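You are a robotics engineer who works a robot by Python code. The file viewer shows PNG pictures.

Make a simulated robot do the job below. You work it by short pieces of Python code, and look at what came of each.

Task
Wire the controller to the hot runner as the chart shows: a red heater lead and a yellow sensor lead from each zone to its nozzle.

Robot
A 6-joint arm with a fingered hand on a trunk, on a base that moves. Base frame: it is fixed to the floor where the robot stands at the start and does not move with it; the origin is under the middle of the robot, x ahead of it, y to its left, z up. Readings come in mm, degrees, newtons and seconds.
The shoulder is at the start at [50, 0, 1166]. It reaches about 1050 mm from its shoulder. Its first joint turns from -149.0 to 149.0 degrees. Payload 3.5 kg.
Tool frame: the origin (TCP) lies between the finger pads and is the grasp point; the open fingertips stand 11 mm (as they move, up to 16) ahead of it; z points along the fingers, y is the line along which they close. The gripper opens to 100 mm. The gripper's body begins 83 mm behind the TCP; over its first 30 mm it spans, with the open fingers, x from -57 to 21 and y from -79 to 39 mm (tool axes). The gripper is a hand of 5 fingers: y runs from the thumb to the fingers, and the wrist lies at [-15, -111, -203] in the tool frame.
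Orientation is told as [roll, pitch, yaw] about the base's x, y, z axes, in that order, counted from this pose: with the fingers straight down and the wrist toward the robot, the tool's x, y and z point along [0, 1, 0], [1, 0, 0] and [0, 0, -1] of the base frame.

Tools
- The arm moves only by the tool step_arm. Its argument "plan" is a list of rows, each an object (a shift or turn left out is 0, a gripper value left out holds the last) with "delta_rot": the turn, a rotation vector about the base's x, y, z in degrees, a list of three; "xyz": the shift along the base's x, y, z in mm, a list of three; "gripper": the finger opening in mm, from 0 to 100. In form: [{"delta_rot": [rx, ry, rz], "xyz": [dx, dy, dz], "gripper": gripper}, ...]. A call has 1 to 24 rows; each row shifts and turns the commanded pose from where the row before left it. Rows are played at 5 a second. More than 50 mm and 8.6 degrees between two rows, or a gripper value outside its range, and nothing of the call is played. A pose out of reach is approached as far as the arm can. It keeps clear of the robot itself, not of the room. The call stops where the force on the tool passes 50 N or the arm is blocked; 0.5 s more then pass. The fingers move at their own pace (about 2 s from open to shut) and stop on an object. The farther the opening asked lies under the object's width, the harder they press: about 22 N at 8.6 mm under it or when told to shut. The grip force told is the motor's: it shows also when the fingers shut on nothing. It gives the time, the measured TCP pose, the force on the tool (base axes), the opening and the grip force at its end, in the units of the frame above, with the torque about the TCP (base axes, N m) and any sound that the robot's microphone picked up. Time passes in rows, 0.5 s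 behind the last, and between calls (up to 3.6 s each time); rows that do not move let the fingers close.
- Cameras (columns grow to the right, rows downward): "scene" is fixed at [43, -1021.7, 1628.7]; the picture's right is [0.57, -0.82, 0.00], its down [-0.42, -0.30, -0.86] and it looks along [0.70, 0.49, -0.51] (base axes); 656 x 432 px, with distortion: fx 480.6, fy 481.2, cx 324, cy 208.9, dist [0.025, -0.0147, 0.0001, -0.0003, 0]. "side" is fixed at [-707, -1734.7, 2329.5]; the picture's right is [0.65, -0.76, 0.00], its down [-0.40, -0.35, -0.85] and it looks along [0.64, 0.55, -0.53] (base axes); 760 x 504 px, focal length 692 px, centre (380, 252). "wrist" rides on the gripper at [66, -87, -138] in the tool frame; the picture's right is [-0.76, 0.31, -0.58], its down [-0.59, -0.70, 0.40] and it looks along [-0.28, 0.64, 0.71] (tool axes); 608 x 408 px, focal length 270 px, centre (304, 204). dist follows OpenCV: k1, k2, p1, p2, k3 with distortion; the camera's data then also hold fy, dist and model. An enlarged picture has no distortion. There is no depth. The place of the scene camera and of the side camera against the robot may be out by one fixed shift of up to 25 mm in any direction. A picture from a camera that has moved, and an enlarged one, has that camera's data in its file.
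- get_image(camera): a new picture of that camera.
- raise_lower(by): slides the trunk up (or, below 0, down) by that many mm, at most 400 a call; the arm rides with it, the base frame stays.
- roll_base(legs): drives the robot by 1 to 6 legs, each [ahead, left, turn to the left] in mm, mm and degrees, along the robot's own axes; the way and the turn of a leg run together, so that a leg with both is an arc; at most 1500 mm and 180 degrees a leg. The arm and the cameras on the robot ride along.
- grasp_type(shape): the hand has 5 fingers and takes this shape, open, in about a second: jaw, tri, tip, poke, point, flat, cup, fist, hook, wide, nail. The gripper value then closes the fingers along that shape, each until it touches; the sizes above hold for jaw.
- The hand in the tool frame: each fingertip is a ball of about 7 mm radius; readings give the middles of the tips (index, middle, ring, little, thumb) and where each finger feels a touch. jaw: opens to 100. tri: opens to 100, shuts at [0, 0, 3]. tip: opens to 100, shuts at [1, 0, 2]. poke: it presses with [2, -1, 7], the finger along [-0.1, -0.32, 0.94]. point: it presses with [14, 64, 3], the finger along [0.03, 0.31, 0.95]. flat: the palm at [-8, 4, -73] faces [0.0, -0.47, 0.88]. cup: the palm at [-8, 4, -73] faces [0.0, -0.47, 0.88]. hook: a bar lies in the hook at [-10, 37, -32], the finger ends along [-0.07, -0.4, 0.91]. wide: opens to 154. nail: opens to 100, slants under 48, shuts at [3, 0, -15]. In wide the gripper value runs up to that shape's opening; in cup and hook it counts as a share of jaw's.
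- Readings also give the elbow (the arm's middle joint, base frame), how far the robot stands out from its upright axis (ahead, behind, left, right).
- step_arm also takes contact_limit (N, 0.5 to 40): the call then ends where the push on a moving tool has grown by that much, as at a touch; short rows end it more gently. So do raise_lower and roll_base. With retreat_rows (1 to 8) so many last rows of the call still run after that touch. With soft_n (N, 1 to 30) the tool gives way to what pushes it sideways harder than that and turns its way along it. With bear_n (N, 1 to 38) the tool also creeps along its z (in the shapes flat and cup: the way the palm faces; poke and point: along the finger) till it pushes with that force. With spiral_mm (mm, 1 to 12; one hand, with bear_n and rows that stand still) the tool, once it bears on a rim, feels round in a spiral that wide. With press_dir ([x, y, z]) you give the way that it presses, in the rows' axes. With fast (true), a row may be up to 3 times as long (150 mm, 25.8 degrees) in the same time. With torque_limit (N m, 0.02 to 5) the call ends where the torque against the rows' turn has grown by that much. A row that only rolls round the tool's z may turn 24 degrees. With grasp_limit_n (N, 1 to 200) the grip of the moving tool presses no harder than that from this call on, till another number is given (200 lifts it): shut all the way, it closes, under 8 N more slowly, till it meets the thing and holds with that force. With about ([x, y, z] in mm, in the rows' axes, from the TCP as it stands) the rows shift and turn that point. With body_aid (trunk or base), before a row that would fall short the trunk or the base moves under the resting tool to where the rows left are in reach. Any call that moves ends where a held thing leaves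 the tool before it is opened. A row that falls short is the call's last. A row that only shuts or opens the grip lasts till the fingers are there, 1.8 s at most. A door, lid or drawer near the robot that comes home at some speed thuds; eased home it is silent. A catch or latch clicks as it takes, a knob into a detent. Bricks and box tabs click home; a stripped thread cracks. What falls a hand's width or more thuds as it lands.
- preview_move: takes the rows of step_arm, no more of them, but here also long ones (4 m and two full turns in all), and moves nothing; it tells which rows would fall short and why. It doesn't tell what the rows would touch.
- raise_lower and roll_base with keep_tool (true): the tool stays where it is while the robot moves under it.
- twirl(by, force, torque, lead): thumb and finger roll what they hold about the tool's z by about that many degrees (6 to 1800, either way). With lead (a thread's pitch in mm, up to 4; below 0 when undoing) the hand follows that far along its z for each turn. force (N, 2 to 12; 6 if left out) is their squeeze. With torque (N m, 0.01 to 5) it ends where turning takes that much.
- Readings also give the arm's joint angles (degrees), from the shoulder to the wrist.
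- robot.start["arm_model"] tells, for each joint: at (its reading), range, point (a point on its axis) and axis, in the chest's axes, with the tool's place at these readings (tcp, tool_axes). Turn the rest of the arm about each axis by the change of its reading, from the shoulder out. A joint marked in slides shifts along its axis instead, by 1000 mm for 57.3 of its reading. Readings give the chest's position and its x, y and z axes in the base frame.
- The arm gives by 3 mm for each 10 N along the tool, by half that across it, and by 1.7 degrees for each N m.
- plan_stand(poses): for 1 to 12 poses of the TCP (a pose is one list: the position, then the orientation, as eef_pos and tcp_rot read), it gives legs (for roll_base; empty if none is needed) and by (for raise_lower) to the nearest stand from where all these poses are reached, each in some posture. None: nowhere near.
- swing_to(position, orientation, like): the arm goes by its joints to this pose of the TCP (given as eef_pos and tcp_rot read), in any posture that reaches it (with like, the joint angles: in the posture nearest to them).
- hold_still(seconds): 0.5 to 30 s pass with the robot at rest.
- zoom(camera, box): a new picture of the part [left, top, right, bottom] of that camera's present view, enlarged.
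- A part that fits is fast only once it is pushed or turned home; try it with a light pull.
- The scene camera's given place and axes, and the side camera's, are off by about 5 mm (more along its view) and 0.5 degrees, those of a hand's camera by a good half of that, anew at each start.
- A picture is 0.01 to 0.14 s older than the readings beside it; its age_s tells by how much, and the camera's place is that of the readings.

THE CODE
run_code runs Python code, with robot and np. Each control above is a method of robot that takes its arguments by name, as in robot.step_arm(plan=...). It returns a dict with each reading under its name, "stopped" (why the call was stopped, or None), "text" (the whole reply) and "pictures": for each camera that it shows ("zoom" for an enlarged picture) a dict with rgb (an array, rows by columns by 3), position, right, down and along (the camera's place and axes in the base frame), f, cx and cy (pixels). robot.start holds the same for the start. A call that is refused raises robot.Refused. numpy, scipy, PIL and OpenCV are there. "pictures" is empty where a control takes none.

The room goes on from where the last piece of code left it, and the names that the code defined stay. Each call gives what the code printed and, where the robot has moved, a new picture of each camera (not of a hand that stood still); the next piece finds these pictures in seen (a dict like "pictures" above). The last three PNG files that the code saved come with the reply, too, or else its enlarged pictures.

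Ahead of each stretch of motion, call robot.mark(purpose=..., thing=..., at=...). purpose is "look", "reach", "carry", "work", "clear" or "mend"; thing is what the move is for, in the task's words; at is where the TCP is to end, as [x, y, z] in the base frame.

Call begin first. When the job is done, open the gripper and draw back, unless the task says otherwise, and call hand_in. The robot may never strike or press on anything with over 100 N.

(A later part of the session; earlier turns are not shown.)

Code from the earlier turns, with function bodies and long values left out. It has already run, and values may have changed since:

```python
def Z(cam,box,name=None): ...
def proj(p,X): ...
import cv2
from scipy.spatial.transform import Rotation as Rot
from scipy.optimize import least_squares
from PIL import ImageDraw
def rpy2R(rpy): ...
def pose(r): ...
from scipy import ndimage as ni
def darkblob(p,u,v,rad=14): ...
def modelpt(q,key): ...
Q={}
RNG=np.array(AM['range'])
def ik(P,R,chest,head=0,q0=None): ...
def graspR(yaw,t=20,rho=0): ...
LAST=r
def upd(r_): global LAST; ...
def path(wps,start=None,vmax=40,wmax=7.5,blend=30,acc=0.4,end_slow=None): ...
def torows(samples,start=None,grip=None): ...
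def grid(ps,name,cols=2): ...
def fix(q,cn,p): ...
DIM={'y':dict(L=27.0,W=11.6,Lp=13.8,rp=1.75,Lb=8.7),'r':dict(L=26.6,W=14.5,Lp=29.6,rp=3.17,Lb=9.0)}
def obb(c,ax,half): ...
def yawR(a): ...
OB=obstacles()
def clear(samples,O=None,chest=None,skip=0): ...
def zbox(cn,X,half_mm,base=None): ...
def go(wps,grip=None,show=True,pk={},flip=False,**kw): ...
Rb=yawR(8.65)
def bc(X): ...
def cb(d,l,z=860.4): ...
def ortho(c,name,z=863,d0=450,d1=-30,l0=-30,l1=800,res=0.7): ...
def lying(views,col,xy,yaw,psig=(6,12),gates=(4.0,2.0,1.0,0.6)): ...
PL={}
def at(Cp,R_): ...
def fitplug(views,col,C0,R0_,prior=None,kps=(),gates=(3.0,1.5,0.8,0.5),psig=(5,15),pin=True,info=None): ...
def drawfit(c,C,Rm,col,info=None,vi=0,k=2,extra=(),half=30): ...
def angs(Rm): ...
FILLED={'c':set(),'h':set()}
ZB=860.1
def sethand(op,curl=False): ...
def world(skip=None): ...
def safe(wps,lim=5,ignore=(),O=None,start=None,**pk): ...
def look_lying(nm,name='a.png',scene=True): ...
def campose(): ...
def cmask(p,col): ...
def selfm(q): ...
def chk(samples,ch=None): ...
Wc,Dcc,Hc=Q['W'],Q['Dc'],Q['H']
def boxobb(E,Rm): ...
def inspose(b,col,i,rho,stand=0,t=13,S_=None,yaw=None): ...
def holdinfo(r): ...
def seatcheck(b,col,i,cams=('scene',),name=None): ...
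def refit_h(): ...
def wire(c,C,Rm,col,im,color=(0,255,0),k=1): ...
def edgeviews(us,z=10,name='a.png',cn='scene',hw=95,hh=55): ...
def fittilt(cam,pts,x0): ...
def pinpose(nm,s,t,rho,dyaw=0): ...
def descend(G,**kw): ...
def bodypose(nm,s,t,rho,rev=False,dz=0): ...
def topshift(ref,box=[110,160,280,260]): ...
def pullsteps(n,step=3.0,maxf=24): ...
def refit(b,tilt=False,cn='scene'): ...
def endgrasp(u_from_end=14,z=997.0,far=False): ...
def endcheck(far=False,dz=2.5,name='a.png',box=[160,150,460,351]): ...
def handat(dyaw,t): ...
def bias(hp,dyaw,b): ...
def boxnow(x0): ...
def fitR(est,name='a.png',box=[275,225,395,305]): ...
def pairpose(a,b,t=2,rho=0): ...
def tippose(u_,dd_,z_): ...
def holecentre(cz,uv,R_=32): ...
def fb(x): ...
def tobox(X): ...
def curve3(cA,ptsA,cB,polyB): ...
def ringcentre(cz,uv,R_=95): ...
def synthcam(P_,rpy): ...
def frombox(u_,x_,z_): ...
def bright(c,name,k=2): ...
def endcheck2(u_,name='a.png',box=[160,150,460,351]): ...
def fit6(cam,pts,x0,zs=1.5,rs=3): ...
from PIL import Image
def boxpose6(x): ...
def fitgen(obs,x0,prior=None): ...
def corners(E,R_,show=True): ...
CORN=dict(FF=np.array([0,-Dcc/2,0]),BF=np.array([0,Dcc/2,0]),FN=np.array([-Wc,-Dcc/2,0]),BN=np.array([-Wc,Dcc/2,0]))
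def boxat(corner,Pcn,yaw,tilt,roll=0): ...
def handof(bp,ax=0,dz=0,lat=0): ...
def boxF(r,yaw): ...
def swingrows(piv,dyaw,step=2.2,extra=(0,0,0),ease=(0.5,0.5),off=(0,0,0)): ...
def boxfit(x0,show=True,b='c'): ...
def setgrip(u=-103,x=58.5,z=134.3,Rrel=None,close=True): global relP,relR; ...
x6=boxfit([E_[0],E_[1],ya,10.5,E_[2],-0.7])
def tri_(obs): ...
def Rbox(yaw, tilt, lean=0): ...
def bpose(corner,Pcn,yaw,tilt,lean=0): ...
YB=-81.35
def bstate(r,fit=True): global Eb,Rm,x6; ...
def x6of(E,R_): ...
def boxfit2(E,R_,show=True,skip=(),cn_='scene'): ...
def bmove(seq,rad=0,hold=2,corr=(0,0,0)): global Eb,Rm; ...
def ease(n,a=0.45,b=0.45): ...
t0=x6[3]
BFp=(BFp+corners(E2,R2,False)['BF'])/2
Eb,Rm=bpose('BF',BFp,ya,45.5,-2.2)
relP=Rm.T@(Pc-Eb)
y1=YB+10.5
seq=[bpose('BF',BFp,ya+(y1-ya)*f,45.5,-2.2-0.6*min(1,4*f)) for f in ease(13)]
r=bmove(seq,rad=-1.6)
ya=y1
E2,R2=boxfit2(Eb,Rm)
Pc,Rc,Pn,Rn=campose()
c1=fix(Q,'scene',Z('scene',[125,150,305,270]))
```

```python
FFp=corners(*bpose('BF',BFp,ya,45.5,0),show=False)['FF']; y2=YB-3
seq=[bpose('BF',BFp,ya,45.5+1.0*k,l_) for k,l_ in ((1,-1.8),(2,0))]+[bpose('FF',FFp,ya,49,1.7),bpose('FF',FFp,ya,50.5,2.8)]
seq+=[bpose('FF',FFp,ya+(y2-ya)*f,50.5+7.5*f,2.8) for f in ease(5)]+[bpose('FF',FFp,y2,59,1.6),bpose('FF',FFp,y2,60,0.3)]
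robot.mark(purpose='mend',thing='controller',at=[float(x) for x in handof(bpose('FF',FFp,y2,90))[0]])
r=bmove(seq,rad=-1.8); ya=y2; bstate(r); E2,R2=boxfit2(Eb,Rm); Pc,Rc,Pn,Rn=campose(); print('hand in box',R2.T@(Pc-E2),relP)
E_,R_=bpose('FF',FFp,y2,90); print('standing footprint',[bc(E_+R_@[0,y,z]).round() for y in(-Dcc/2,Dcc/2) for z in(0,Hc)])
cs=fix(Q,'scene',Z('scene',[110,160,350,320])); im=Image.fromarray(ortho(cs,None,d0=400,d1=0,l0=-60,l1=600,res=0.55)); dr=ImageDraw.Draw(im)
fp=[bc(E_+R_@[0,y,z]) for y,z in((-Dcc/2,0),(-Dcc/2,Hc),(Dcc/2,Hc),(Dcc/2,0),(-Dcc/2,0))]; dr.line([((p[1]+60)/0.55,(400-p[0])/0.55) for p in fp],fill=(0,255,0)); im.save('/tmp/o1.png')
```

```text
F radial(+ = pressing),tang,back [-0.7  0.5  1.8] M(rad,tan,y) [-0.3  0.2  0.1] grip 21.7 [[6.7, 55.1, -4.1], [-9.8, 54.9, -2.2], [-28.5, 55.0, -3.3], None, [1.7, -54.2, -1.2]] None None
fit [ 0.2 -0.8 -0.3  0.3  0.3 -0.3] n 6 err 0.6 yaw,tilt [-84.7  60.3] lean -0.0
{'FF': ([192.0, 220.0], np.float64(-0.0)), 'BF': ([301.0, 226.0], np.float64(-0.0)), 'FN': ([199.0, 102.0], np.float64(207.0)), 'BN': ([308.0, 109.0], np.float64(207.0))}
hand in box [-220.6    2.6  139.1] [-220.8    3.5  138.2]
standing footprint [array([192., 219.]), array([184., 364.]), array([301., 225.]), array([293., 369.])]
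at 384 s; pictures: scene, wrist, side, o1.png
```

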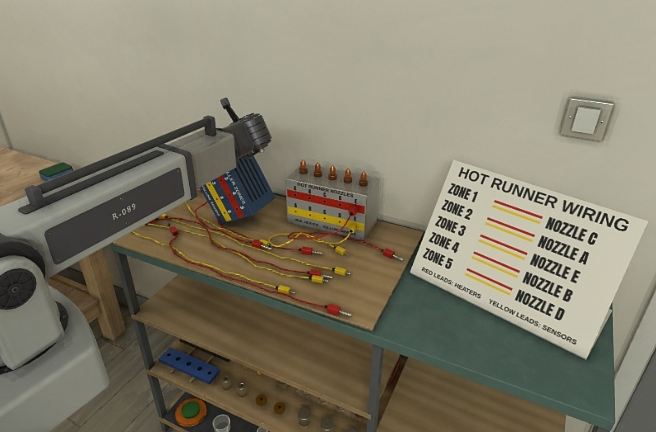

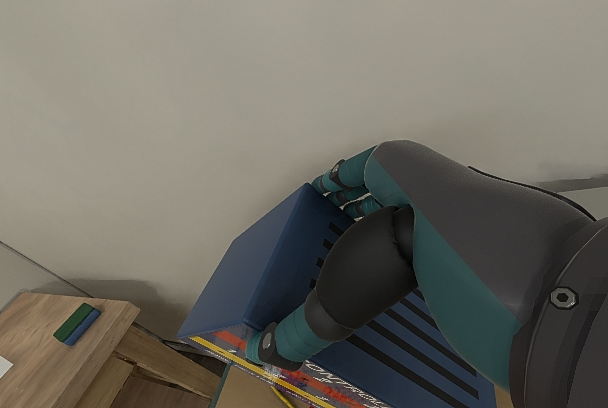

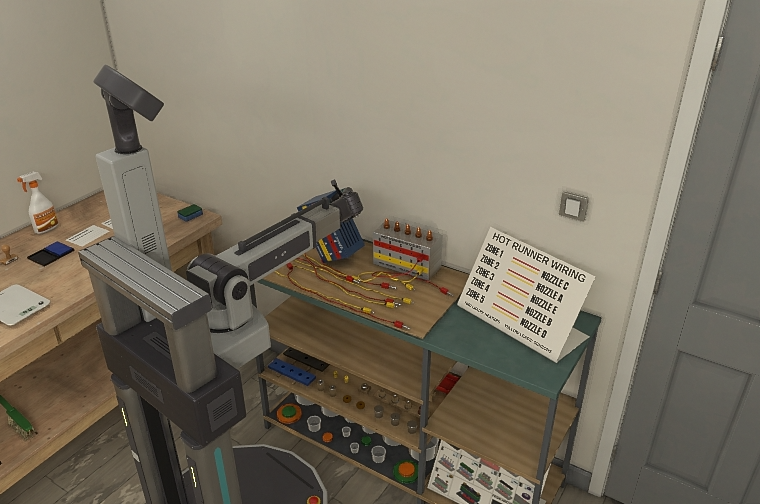

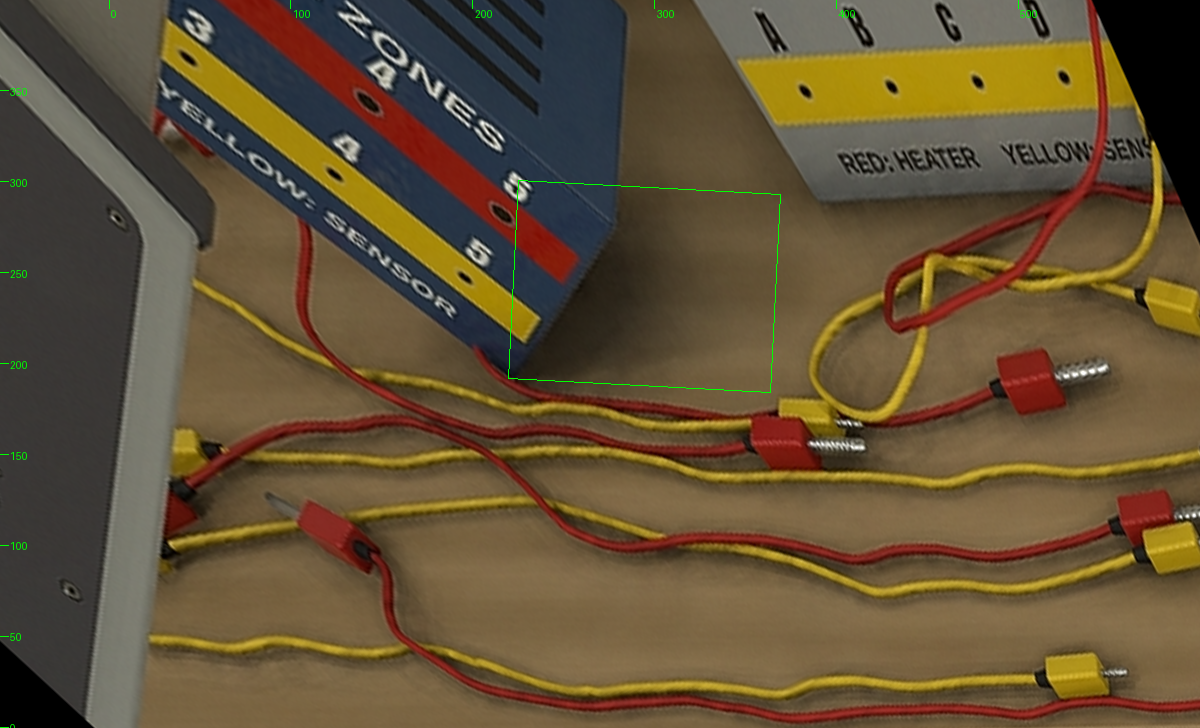

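```python
Eb,Rm=bpose('FF',FFp,ya,60.2,0.1); Pc,Rc,Pn,Rn=campose(); relP=Rm.T@(Pc-Eb); relR=Rm.T@Rc
seq=[bpose('FF',FFp,ya,60.2+27.3*f,0) for f in ease(12,0.45,0.3)]
r=bmove(seq,rad=-0.5); F=bstate(r)
t_=87.5
for k in range(5):
    if F[1]<2.5 or abs(F[0])>12: break
    t_+=0.7; r=bmove([bpose('FF',FFp,ya,t_,0)],hold=1); F=bstate(r)
print(t_); E2,R2=boxfit2(Eb,Rm)
```

```text
F radial(+ = pressing),tang,back [-2.6 10.9 -2.6] M(rad,tan,y) [-0.1  0.2  0.1] grip 22.4 [[5.9, 55.3, -4.3], [-11.3, 54.1, -1.9], [-28.6, 54.9, -3.9], None, [-0.3, -53.9, -2.8]] None None
F radial(+ = pressing),tang,back [-2.8 10.8 -2.3] M(rad,tan,y) [-0.1  0.3  0.1] grip 22.2 [[6.4, 54.7, -3.6], [-10.3, 54.9, -1.0], [-28.6, 55.6, -4.0], None, [-0.4, -54.9, -2.4]] None None
F radial(+ = pressing),tang,back [-1.3  7.7 -0.2] M(rad,tan,y) [0.  0.4 0. ] grip 22.3 [[5.6, 55.2, -3.5], [-12.4, 54.5, -2.8], [-29.3, 55.5, -3.5], None, [-0.8, -54.8, -2.1]] None None
F radial(+ = pressing),tang,back [-2.8  3.7  1.5] M(rad,tan,y) [-0.   0.5 -0. ] grip 21.9 [[7.1, 55.0, -4.2], [-10.8, 54.9, -0.4], [-28.3, 54.9, -3.7], None, [1.3, -55.1, -1.9]] None None
F radial(+ = pressing),tang,back [-1.1 -3.2  1.7] M(rad,tan,y) [0.  0.6 0. ] grip 22.2 [[6.7, 54.4, -2.9], [-10.6, 54.4, -1.5], [-27.2, 54.1, -4.4], None, [1.6, -55.1, -1.3]] None None
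90.30000000000001
fit [-3.2 -5.7  0.8 -0.8  0.5 -0.4] n 5 err 5.4 yaw,tilt [-84.7  89.6] lean -0.5
{'FF': ([188.0, 224.0], np.float64(1.4)), 'BF': ([297.0, 231.0], np.float64(0.3)), 'FN': ([190.0, 223.0], np.float64(239.5)), 'BN': ([299.0, 229.0], np.float64(238.5))}
at 389 s; pictures: scene, wrist, side, 925_zoom.png
```

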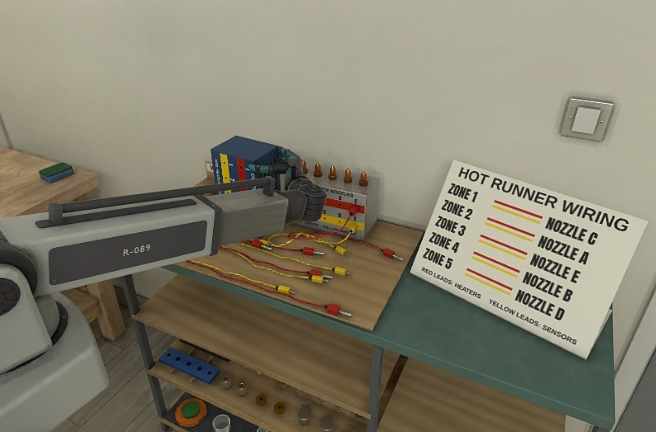

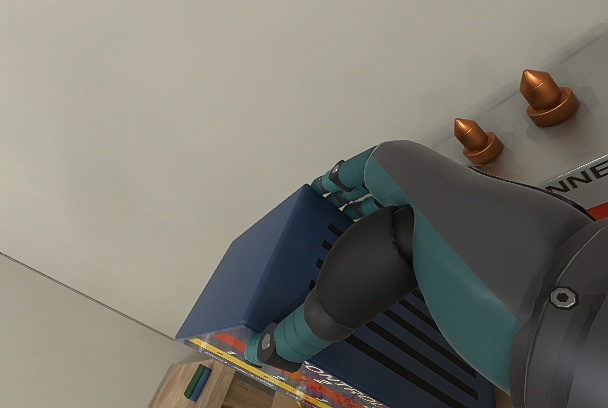

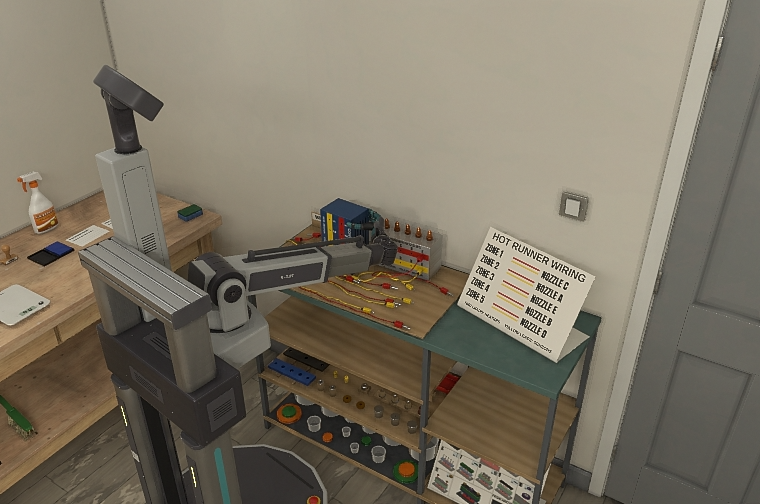

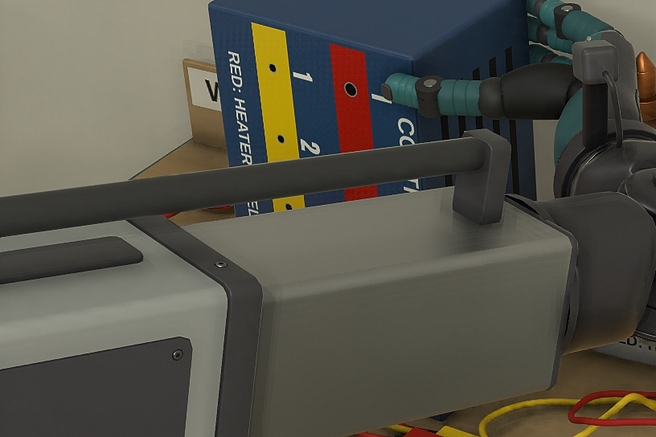

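```python
c2=fix(Q,'side',Z('side',[255,195,365,268])); bright(c2,'/tmp/o1.png',1.7); ortho(c2,'/tmp/o2.png',d0=440,d1=100,l0=-100,l1=300,res=0.5)
```

```text
at 389 s; pictures: o1.png, o2.png
```

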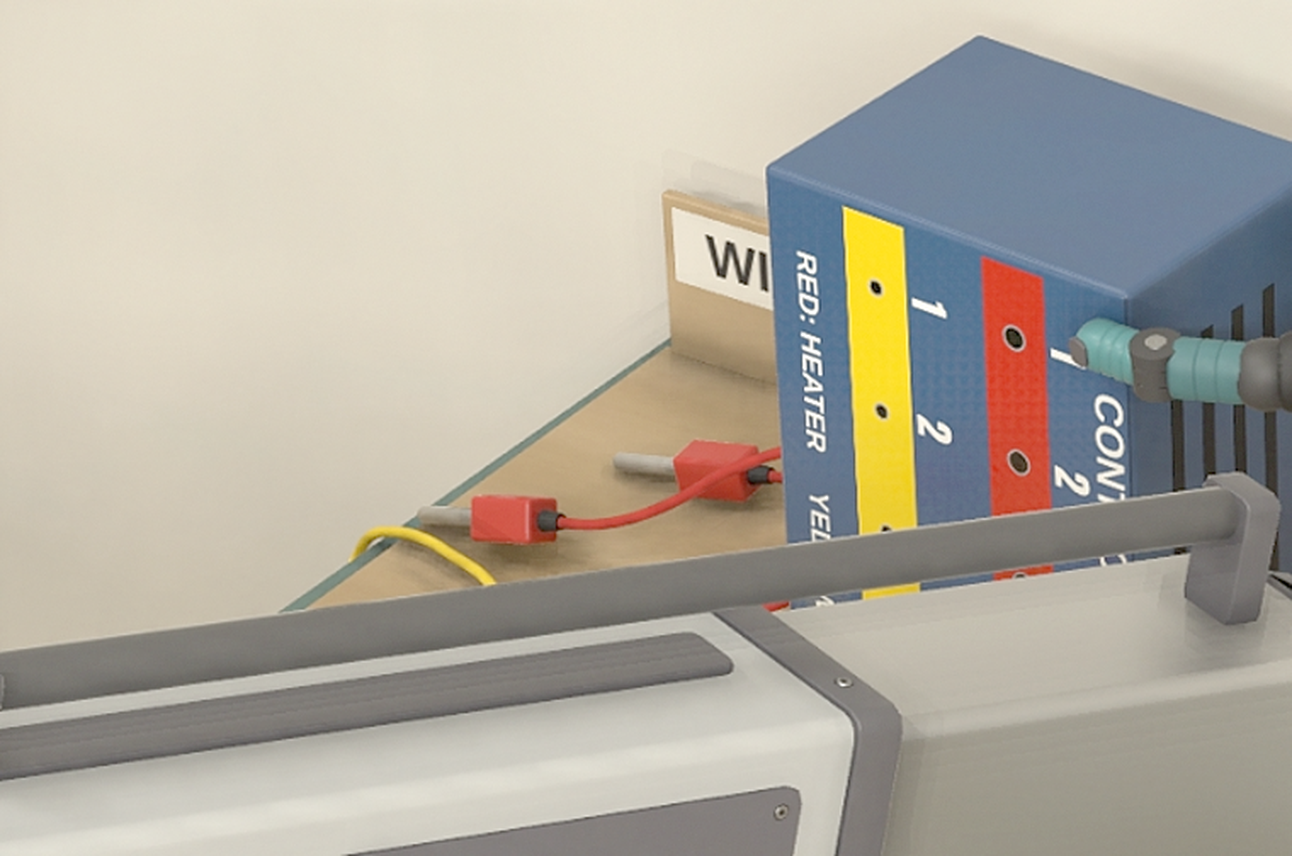

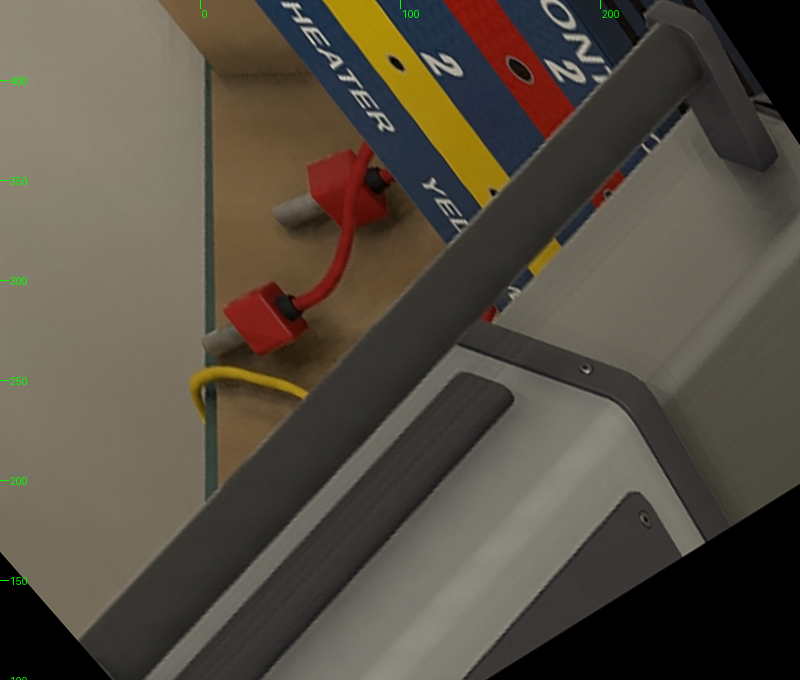

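```python
STAND=bpose('FF',cb(192,220,860.1),-84.6,90); Q['ca']=-84.6
def S(b,col,i):
    if b=='c' and STAND is not None: return STAND[0]+STAND[1]@np.array([(i-2)*Q['s']-Wc/2,-Dcc/2,Q['z'+col]])
    return modelpt(Q,('s',b,col,i))
OB['c']=boxobb(*STAND)
PL.clear()
for nm,(d_,l_,yw) in {'Lr3':(276,37,122),'Lr4':(340,78,120)}.items():
    X=cb(d_,l_,868); v1=fix(Q,'side',zbox('side',X,20)); C,y2,n=lying([v1],'r',X[:2],yw,psig=(4,8),gates=(4,3,2,1.2)); PL[nm]=(C,y2); print(nm,C,bc(C),y2,n)
OB['sign']=obb(cb(411,66,892),Rb,[5,58,32])
sethand(24)
def evalpose(ps,ch,O):
    qs=[ik(p,R_,np.array(ch,float),0) for p,R_ in ps]
    jm=min(min(min(q[j]-RNG[j][0],RNG[j][1]-q[j]) for j in (0,1,4,5,6)) for q in qs); ex=min(min(q[3],19-q[3]) for q in qs); sf_=min(selfm(q) for q in qs)
    cl=clear(ps,O,chest=ch); m=min([(v[0],k,v[2]) for k,v in cl.items()]+[(40,'',0)])
    return round(jm),round(ex,1),round(sf_),m,qs[-1][4:].round()
for ch in [(158,-335,1214),(158,-150,1214),(158,-50,1214),(200,-50,1214),(158,20,1214)]:
    print(ch)
    for nm in ('Lr3','Lr4'):
        O=world(nm); del O['board']
        for rho in (-12,0): print('  ',nm,rho,evalpose([bodypose(nm,0,13,rho)],ch,O))
```

```text
Lr3 [888.3  83.3 868.1] [276.7  36.6] 124.349289851877 [(63, 3)]
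Lr4 [955.1  50.6 868.1] [337.8  79. ] 120.04337582060845 [(84, 28)]
(158, -335, 1214)
   Lr3 -12 (36, np.float64(7.2), 85, (10.2, 'Lr4', 10), array([ 35., -30., -29.]))
   Lr3 0 (38, np.float64(5.6), 72, (4.2, 'Lr4', 10), array([ 23., -43., -16.]))
   Lr4 -12 (37, np.float64(4.9), 84, (-21.5, 'c', 15), array([ 34., -31., -27.]))
   Lr4 0 (39, np.float64(3.3), 72, (-10.9, 'c', 17), array([ 22., -43., -15.]))
(158, -150, 1214)
   Lr3 -12 (34, np.float64(8.7), 56, (10.2, 'Lr4', 10), array([ 48., -39., -51.]))
   Lr3 0 (37, np.float64(9.0), 60, (4.2, 'Lr4', 10), array([ 32., -48., -35.]))
   Lr4 -12 (36, np.float64(7.4), 58, (-21.5, 'c', 15), array([ 47., -39., -48.]))
   Lr4 0 (38, np.float64(6.0), 62, (-6.9, 'c', 15), array([ 31., -49., -33.]))
(158, -50, 1214)
   Lr3 -12 (34, np.float64(8.2), 46, (10.2, 'Lr4', 10), array([ 52., -46., -60.]))
   Lr3 0 (37, np.float64(9.4), 46, (4.2, 'Lr4', 10), array([ 36., -53., -45.]))
   Lr4 -12 (36, np.float64(7.7), 48, (-21.5, 'c', 15), array([ 50., -46., -56.]))
   Lr4 0 (38, np.float64(6.4), 48, (-6.9, 'c', 15), array([ 35., -53., -42.]))
(200, -50, 1214)
   Lr3 -12 (33, np.float64(5.9), 46, (10.2, 'Lr4', 10), array([ 53., -45., -61.]))
   Lr3 0 (36, np.float64(7.1), 47, (4.2, 'Lr4', 10), array([ 37., -52., -45.]))
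   Lr4 -12 (34, np.float64(9.0), 48, (-21.5, 'c', 15), array([ 51., -45., -58.]))
   Lr4 0 (37, np.float64(8.7), 48, (-6.9, 'c', 15), array([ 35., -52., -43.]))
(158, 20, 1214)
   Lr3 -12 (34, np.float64(8.4), 38, (10.2, 'Lr4', 10), array([ 53., -51., -65.]))
   Lr3 0 (37, np.float64(9.5), 39, (4.2, 'Lr4', 10), array([ 38., -57., -51.]))
   Lr4 -12 (36, np.float64(7.3), 41, (-21.5, 'c', 15), array([ 52., -50., -61.]))
   Lr4 0 (38, np.float64(6.1), 41, (-6.9, 'c', 15), array([ 37., -56., -47.]))
at 389 s; pictures: 929_zoom.png, 931_zoom.png
```

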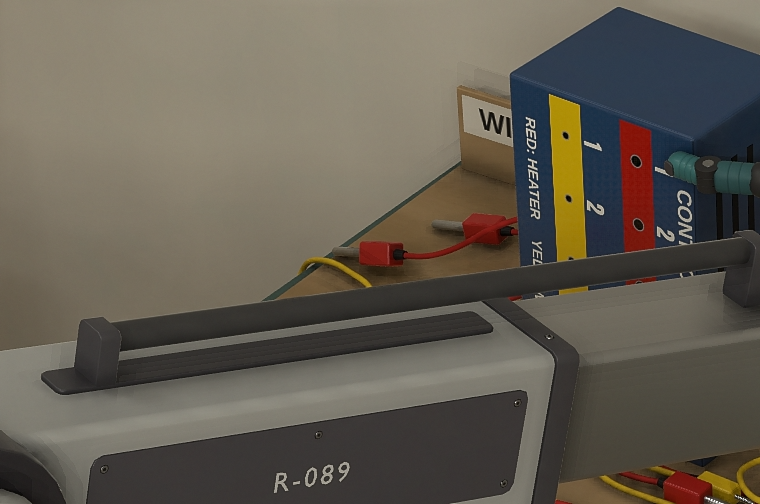

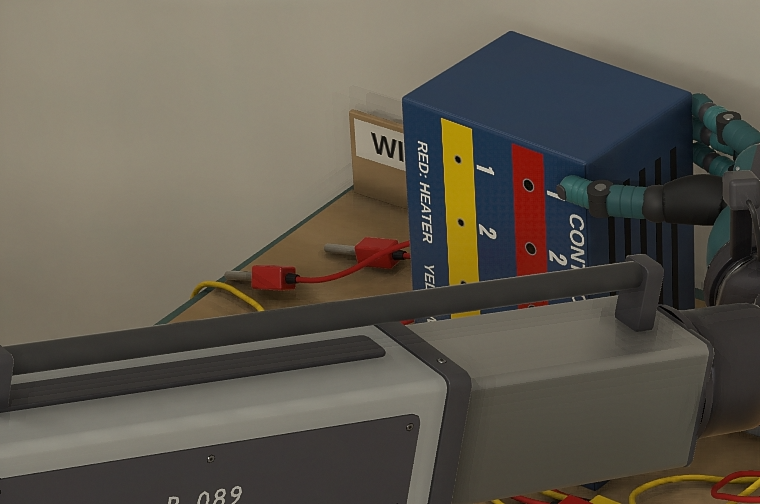

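```python
ch=(190,-130,1214)
for nm in ('Lr3','Lr4'):
    O=world(nm); del O['board']
    if nm=='Lr4': O={k:v for k,v in O.items() if not k.startswith('Lr3')}
    for t in (10,14,18):
        print(nm,t,[(rho,evalpose([bodypose(nm,0,t,rho)],ch,O)[3]) for rho in (-6,0,8,15)])
O=world(); del O['board']
for t in (10,14): print('z2',t,[(rho,evalpose([inspose('c','r',1,rho,s,t) for s in (0,45)],ch,O)) for rho in (-10,10)])
FILLED['c'].add(('r',1)); O=world(); FILLED['c'].clear()
for t in (10,14,18):
    print('z4',t,[(rho,evalpose([inspose('c','r',3,rho,s,t) for s in (0,45)],ch,O)[3]) for rho in (-40,-30,-20,30,45,60,75,90)])
```

```text
Lr3 10 [(-6, (8.8, 'Lr4', 10)), (0, (5.9, 'Lr4', 10)), (8, (2.9, 'Lr4', 10)), (15, (1.1, 'Lr4', 10))]
Lr3 14 [(-6, (6.1, 'Lr4', 10)), (0, (3.7, 'Lr4', 10)), (8, (1.2, 'Lr4', 10)), (15, (-0.3, 'Lr4', 10))]
Lr3 18 [(-6, (4.0, 'Lr4', 10)), (0, (2.2, 'Lr4', 10)), (8, (0.6, 'Lr4', 10)), (15, (-0.2, 'Lr4', 10))]
Lr4 10 [(-6, (-6.0, 'c', 15)), (0, (1.8, 'c', 15)), (8, (10.6, 'sign', 13)), (15, (4.0, 'sign', 13))]
Lr4 14 [(-6, (-17.3, 'c', 15)), (0, (-9.7, 'c', 15)), (8, (1.1, 'c', 15)), (15, (2.5, 'sign', 12))]
Lr4 18 [(-6, (-28.3, 'c', 15)), (0, (-21.0, 'c', 15)), (8, (-10.4, 'c', 15)), (15, (-6.8, 'c', 17))]
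z2 10 [(-10, (35, np.float64(0.1), 35, (8.2, 'c', 3), array([-48., -80.,  99.]))), (10, (35, np.float64(0.2), 35, (8.2, 'c', 3), array([-26., -80.,  89.])))]
z2 14 [(-10, (38, np.float64(-0.6), 38, (8.3, 'c', 3), array([-49., -77., 102.]))), (10, (38, np.float64(-0.5), 38, (8.3, 'c', 3), array([-26., -76.,  92.])))]
z4 10 [(-40, (8.2, 'c', 3)), (-30, (-2.2, 'cr1', 11)), (-20, (-7.1, 'cr1', 11)), (30, (-11.2, 'cr1', 2)), (45, (-13.3, 'c', 16)), (60, (8.2, 'c', 3)), (75, (8.2, 'c', 3)), (90, (8.2, 'c', 3))]
z4 14 [(-40, (8.3, 'c', 3)), (-30, (-1.8, 'cr1', 11)), (-20, (-6.1, 'cr1', 11)), (30, (-10.5, 'cr1b', 2)), (45, (-11.6, 'c', 16)), (60, (8.3, 'c', 3)), (75, (8.3, 'c', 3)), (90, (8.3, 'c', 3))]
z4 18 [(-40, (8.3, 'c', 3)), (-30, (-0.0, 'cr1', 11)), (-20, (-3.3, 'cr1', 11)), (30, (-7.8, 'cr1b', 2)), (45, (-10.3, 'c', 16)), (60, (8.3, 'c', 3)), (75, (8.3, 'c', 3)), (90, (8.3, 'c', 3))]
at 389 s; pictures: none, as the robot has not moved
```

```python
Pc,Rc,Pn,Rn=campose(); G=bodypose('Lr3',0,11,-4); H=(G[0]+[0,0,26],G[1])
sethand(126); O=world(); 
w1=(Pn+np.array([0,-14,30]),Rn); w2=(Pn+np.array([-25,-5,85]),rpy2R([65,0,8]))
print(chk(path([w1,w2])),clear(path([w1,w2]),{k:v for k,v in O.items() if k in('h','nozzles','wall')}))
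sethand(100)
w3=(cb(110,230,1140),rpy2R([20,0,45])); w4=(cb(130,70,1060),graspR(95,5,0)); w5=(H[0]+[-10,0,45],H[1])
sm=path([w3,w4,w5,H],start=w2); print(len(sm),chk(sm),clear(sm,O))
sethand(16); I=inspose('c','r',1,0,48,11)
car=[at(cb(268,42,900),G[1]),at(cb(225,70,940),graspR(105,11,0)),at(cb(150,130,990),graspR(70,11,0)),at(cb(118,230,1020),graspR(30,11,0)),I]
sm=path(car,start=G); print(len(sm),chk(sm),clear(sm[2:],world('Lr3')))
catch=STAND[0]+STAND[1]@[-72,-Dcc/2,0]; print([round(np.linalg.norm(p+R_@np.array([3-23,0,-15])-catch)) for p,R_ in sm])
for y in (-335,-280,-230):
    O=world('Lr4'); O={k:v for k,v in O.items() if not k.startswith('Lr3') and k!='board'}; sethand(24)
    print(y,[(t,rho,evalpose([bodypose('Lr4',0,t,rho)],(158,y,1214),O)[3]) for t in (7,10) for rho in (8,12)])
```

```text
[] {'nozzles': (34.6, 0, 4)}
22 [] {'c': (26.5, 21, 15), 'board': (23.5, 21, 0), 'Lr3': (24.7, 21, 5), 'Lr3b': (29.0, 21, 5), 'Lr3p': (39.8, 21, 5), 'Lr4': (29.2, 21, 10), 'Lr4p': (30.8, 21, 3)}
19 [] {'c': (28.5, 9, 4)}
[192, 176, 156, 139, 123, 110, 101, 98, 100, 101, 101, 105, 111, 120, 128, 135, 144, 154, 159]
-335 [(7, 8, (-0.1, 'c', 17)), (7, 12, (-7.5, 'c', 17)), (10, 8, (-8.4, 'c', 17)), (10, 12, (-14.1, 'c', 17))]
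-280 [(7, 8, (6.6, 'c', 17)), (7, 12, (0.5, 'c', 17)), (10, 8, (-1.8, 'c', 17)), (10, 12, (-6.5, 'c', 17))]
-230 [(7, 8, (12.0, 'sign', 13)), (7, 12, (8.0, 'sign', 13)), (10, 8, (4.6, 'c', 17)), (10, 12, (0.9, 'c', 17))]
at 389 s; pictures: none, as the robot has not moved
```

```python
Pn,Rn=pose(LAST)
w2=(Pn+np.array([-35,-5,85]),rpy2R([55,0,10]))
robot.mark(purpose='clear',thing='controller',at=[float(x) for x in w2[0]])
r=upd(robot.step_arm(plan=[{'gripper':128},{}])); holdinfo(r); Pn,Rn=pose(LAST)
assert all(t is None for t in r['touch'])
r=go([(Pn+np.array([0,-16,28]),Rn),w2],show=False,pk=dict(vmax=30,blend=15)); holdinfo(r)
robot.mark(purpose='reach',thing='red heater lead',at=[float(x) for x in G[0]])
r=upd(robot.roll_base(legs=[[0,150,0]])); print(r['eef_pos'],r['chest position'],r['stopped'])
r=upd(robot.grasp_type(shape='nail')); sethand(60)
w4=(cb(140,70,1070),graspR(90,5,0)); w5=(H[0]+[-10,0,45],H[1])
safe([w4,w5,H]); r=go([w4,w5,H],grip=24,show=False); holdinfo(r); sethand(24)
PL['Lr3']=look_lying('Lr3','/tmp/a.png')
```

```text
[904.4, -244.2, 1079.6] [90.3, -0.4, 4.8] F [0.0, 0.6, -0.4] M [0.02, -0.01, -0.01] 0.0 [None, None, None, None, None] None None
Traceback (most recent call last):
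  File "code208", line 5, in <module>
    assert all(t is None for t in r['touch'])
                                  ~^^^^^^^^^
KeyError: 'touch'
at 392 s; pictures: scene, wrist, side
```

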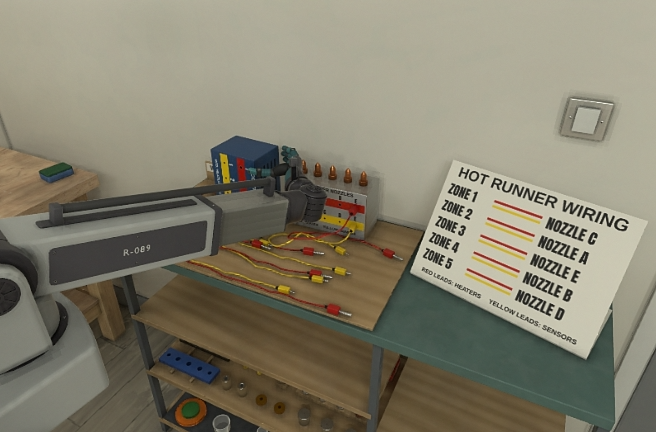

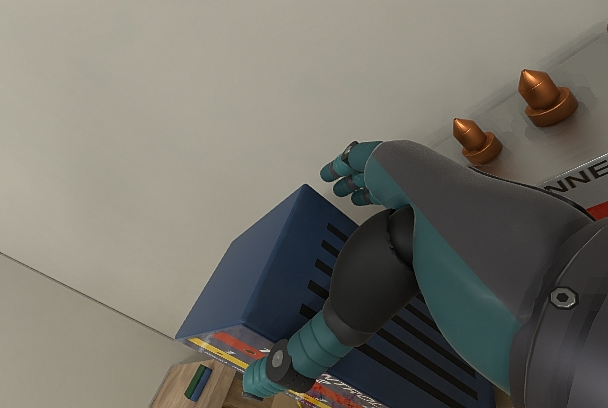

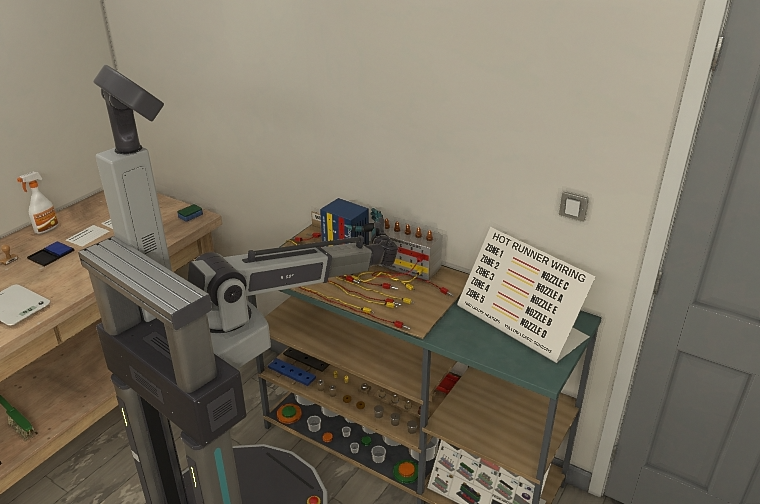

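```python
Pn,Rn=pose(LAST)
r=go([(Pn+np.array([0,-16,28]),Rn),w2],show=False,pk=dict(vmax=30,blend=15)); holdinfo(r)
robot.mark(purpose='reach',thing='red heater lead',at=[float(x) for x in G[0]])
r=upd(robot.roll_base(legs=[[0,150,0]])); print(r['eef_pos'],r['chest position'],r['stopped'])
r=upd(robot.grasp_type(shape='nail')); sethand(60)
w4=(cb(140,70,1070),graspR(90,5,0)); w5=(H[0]+[-10,0,45],H[1])
safe([w4,w5,H]); r=go([w4,w5,H],grip=24,show=False); holdinfo(r); sethand(24)
PL['Lr3']=look_lying('Lr3','/tmp/a.png')
```

```text
[866.9, -247.7, 1163.2] [55.2, 1.0, 10.0] F [0.1, 0.5, -0.4] M [0.0, 0.0, 0.02] 0.1 [None, None, None, None, None] None None
[866.3, -101.4, 1164.5] [157.5, -187.3, 1214.4] None
rows 15 [] {}
[888.7, 84.6, 878.9] [11.1, -3.9, 34.3] F [-0.3, -0.7, -0.2] M [0.03, 0.02, 0.01] 0.0 [None, None, None, None, None] None None
Lr3 was [888.3  83.3] 124.3 now [883.4  81. ] 107.1 [(96, 21)] 26.0
at 400 s; pictures: scene, wrist, side, a.png
```

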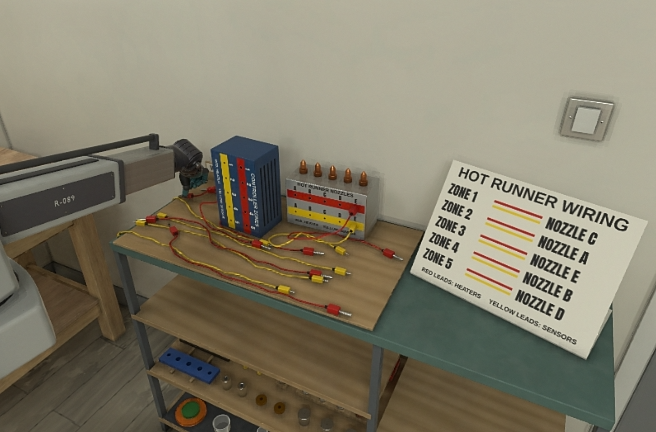

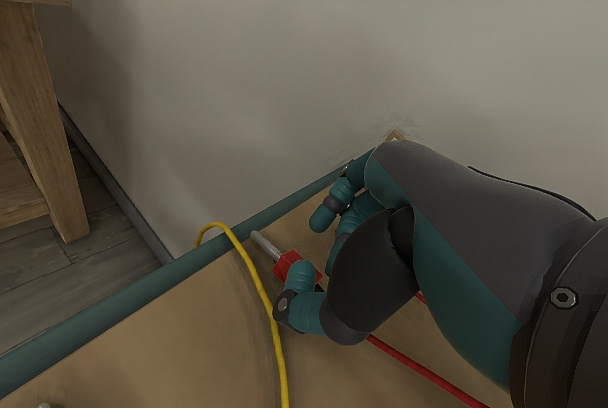

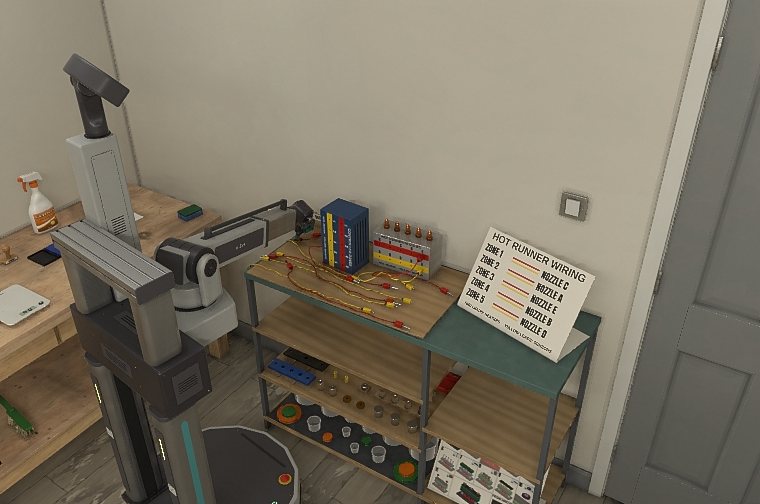

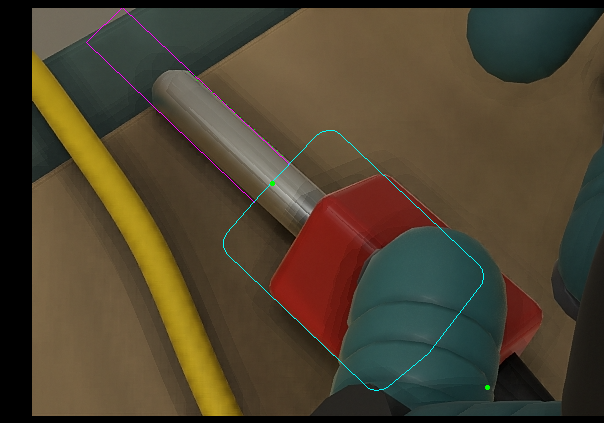

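```python
def coarse(views,col,C,yw,rng=14,yrng=20):
    d=DIM[col]; V=np.array([[x,y,z] for x in(-1,1) for y in(-1,1) for z in(-1,1)])*[d['L']/2,d['W']/2,d['W']/2]; maps=[]
    for c in views:
        im=np.asarray(c['rgb']).astype(float); m=cmask(c,col); ppm=c['f']/((C-c['position'])@c['along'])
        k=max(3,int(5.5*ppm)); m2=cv2.morphologyEx(m.astype(np.uint8),cv2.MORPH_OPEN,cv2.getStructuringElement(cv2.MORPH_ELLIPSE,(k,k)))>0
        wood=(im[...,0]>im[...,1]*1.08)&(im[...,1]>im[...,2]*1.15)&~m
        W_=np.where(m2,1.0,np.where(m,0.3,np.where(wood,-1.0,-0.05))); sc=3/ppm
        maps.append((c,cv2.resize(W_.astype(np.float32),None,fx=sc,fy=sc,interpolation=cv2.INTER_AREA),sc))
    def score(x):
        s=0
        for c,W_,sc in maps:
            uv=proj(c,np.array([x[0],x[1],C[2]])+V@yawR(x[2]).T)*sc; h=cv2.convexHull((uv*16).astype(np.int32)); mk_=np.zeros(W_.shape,np.uint8); cv2.fillConvexPoly(mk_,h,1,shift=4); s+=W_[mk_>0].sum()
        return s/1000-((x[0]-C[0])**2+(x[1]-C[1])**2)/rng**2*0.3-((x[2]-yw)/yrng)**2*0.15
    best=np.array([C[0],C[1],yw])
    for st,sy,n in ((rng/4,yrng/2,4),(1.2,4,2),(0.5,1.5,2)):
        cand=[best+[i*st,j*st,k*sy] for i in range(-n,n+1) for j in range(-n,n+1) for k in range(-2,3)]; best=max(cand,key=score)
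    return np.array([best[0],best[1],C[2]]),best[2]
def look2(nm,name='/tmp/a.png',flat=False,scene=True,rng=12):
    col=nm[1]; C,yw=PL[nm]; C=np.array([C[0],C[1],ZB+DIM[col]['W']/2])
    cw=fix(Q,'wrist',zbox('wrist',C+yawR(yw)[:,0]*5,30)); C1,y1=coarse([cw],col,C,yw,rng); inf={}
    W2=DIM[col]['W']/2
    pr=lambda C_,Rm:[(C_[2]-ZB-W2*(1+abs(Rm[2,1]))-14*abs(Rm[2,0]))/0.15,Rm[2,0]/(0.004 if flat else 0.06),Rm[2,1]/(0.004 if flat else 0.03)]
    C2,Rp,n=fitplug([cw],col,C1,yawR(y1),prior=pr,psig=(4,8),info=inf,gates=(3,2,1.5,0.8,0.5)); y2=np.degrees(np.arctan2(Rp[1,0],Rp[0,0]))
    print(nm,'was',C[:2].round(1),round(yw,1),'coarse',C1[:2].round(1),round(y1,1),'now',C2.round(1),'pitch,yaw,roll',angs(Rp).round(1),n,round(inf['cost'],1))
    out=[drawfit(cw,C2,Rp,col,inf,k=1,half=38)]
    if scene:
        cs=fix(Q,'scene',zbox('scene',C2,20)); im=Image.fromarray(np.asarray(cs['rgb'])); wire(cs,C2,Rp,col,im); u,v=proj(cs,C2); out.append(np.array(im.crop((int(u)-110,int(v)-100,int(u)+110,int(v)+100)).resize((440,400),Image.LANCZOS)))
    grid(out,name); return C2,y2,Rp
PL['Lr3']=(np.array([888.3,83.3,868.1]),118)
C,yw,Rp=look2('Lr3')
c1=fix(Q,'scene',Z('scene',[165,130,305,260])); bright(c1,'/tmp/o2.png',2)
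```

```text
Lr3 was [888.3  83.3] 118 coarse [885.3  74.3] 109.5 now [884.2  73.2 871.5] pitch,yaw,roll [ 13.  117.4  -1.4] [(272, 29)] 51.0
at 400 s; pictures: a.png, o2.png
```

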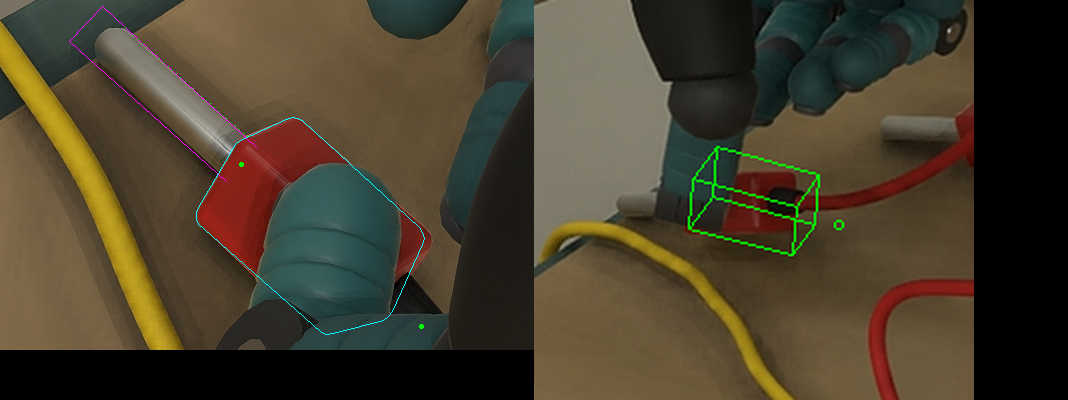

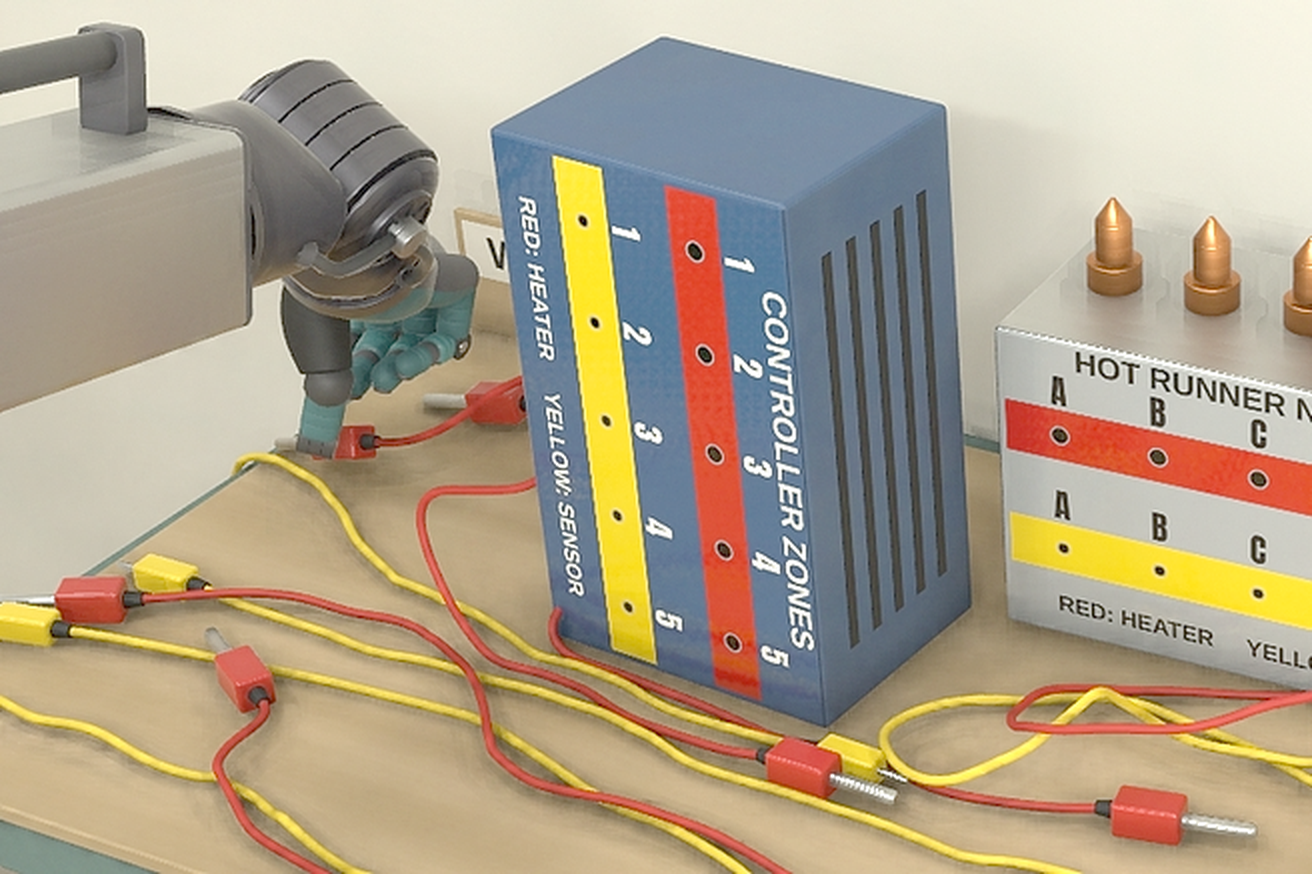

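```python
def look2(nm,name='/tmp/a.png',pitches=(0,),rng=12,both=False):
    col=nm[1]; C,yw=PL[nm]; C=np.array([C[0],C[1],ZB+DIM[col]['W']/2]); W2=DIM[col]['W']/2
    cw=fix(Q,'wrist',zbox('wrist',C+yawR(yw)[:,0]*5,30)); cs=fix(Q,'scene',zbox('scene',C,20)); C1,y1=coarse([cw],col,C,yw,rng); res=[]
    for p0 in pitches:
        inf={}; z0=ZB+W2+14*abs(np.sin(np.radians(p0)))
        pr=lambda C_,Rm:[(C_[2]-z0)/(0.1 if p0==0 else 1),(Rm[2,0]-np.sin(np.radians(p0)))/(0.004 if p0==0 else 0.02),Rm[2,1]/(0.004 if p0==0 else 0.03)]
        C2,Rp,n=fitplug([cw,cs] if both else [cw],col,np.array([C1[0],C1[1],z0]),yawR(y1)@Rot.from_euler('y',-p0,degrees=True).as_matrix(),prior=pr,psig=(4,8),info=inf,gates=(3,2,1.5,0.8,0.5))
        res.append((inf['cost']-0.3*n[0][0]-0.5*n[0][1],C2,Rp,n,inf))
        if len(pitches)>1: print(p0,C2.round(1),angs(Rp).round(1),n,round(inf['cost'],1))
    _,C2,Rp,n,inf=min(res,key=lambda t:t[0]); y2=np.degrees(np.arctan2(Rp[1,0],Rp[0,0]))
    print(nm,'was',C[:2].round(1),round(yw,1),'now',C2.round(1),'pitch,yaw,roll',angs(Rp).round(1),n,round(inf['cost'],1))
    im=Image.fromarray(np.asarray(cs['rgb'])); wire(cs,C2,Rp,col,im); u,v=proj(cs,C2)
    grid([drawfit(cw,C2,Rp,col,inf,k=1,half=38),np.array(im.crop((int(u)-110,int(v)-100,int(u)+110,int(v)+100)).resize((440,400),Image.LANCZOS))],name); return C2,y2,Rp
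PL['Lr3']=(np.array([885,75,868.1]),115)
C,yw,Rp=look2('Lr3',pitches=(0,-4,-8,-12))
```

```text
0 [886.6  74.4 868.1] [  0.1 109.2  -0. ] [(145, 28)] 35.5
-4 [882.7  73.  873.7] [ -7.4 103.3   1.2] [(253, 29)] 63.0
-8 [882.8  73.  873.4] [ -8.3 102.7   2.9] [(255, 30)] 55.3
-12 [881.5  72.4 875.7] [ -9.8 101.8   0.1] [(271, 31)] 68.4
Lr3 was [885.  75.] 115 now [882.8  73.  873.4] pitch,yaw,roll [ -8.3 102.7   2.9] [(255, 30)] 55.3
at 400 s; pictures: a.png
```

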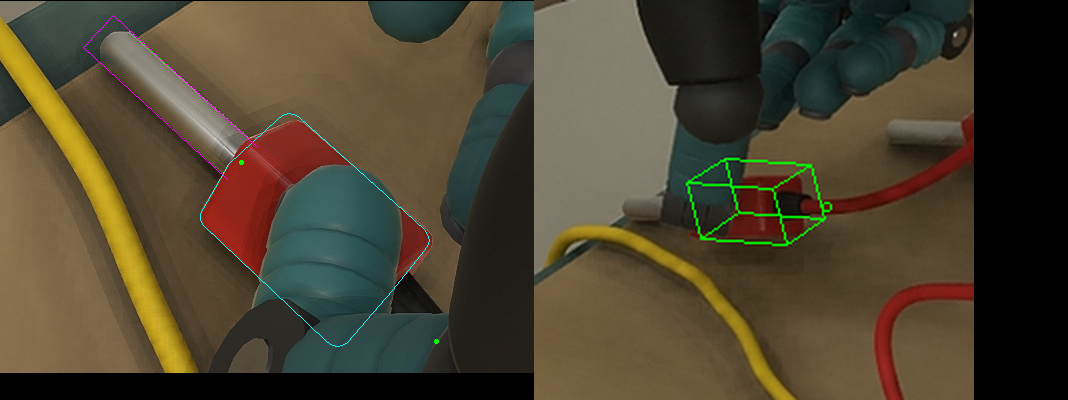

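```python
X=np.array([886,77,869.])
cw=fix(Q,'wrist',zbox('wrist',X+[-2,5,0],30)); cs=fix(Q,'scene',zbox('scene',X,20)); cd=fix(Q,'side',zbox('side',X,20))
bright(cw,'/tmp/o1.png',2)
def crop(c,X,name,hw=90,hh=60,k=7):
    u,v=proj(c,X); u,v=int(u),int(v); o=np.asarray(c['rgb']).astype(float); im=Image.fromarray(np.clip((o/255)**0.6*320,0,255).astype(np.uint8)).crop((u-hw,v-hh,u+hw,v+hh)).resize((2*hw*k,2*hh*k),Image.BICUBIC); im.save(name); return (u-hw,v-hh,k)
os_=crop(cs,X,'/tmp/o2.png',110,70,5); od_=crop(cd,X,'/tmp/o3.png',110,70,5); print(os_,od_)
```

```text
(214, 147, 5) (269, 184, 5)
at 400 s; pictures: o1.png, o2.png, o3.png
```

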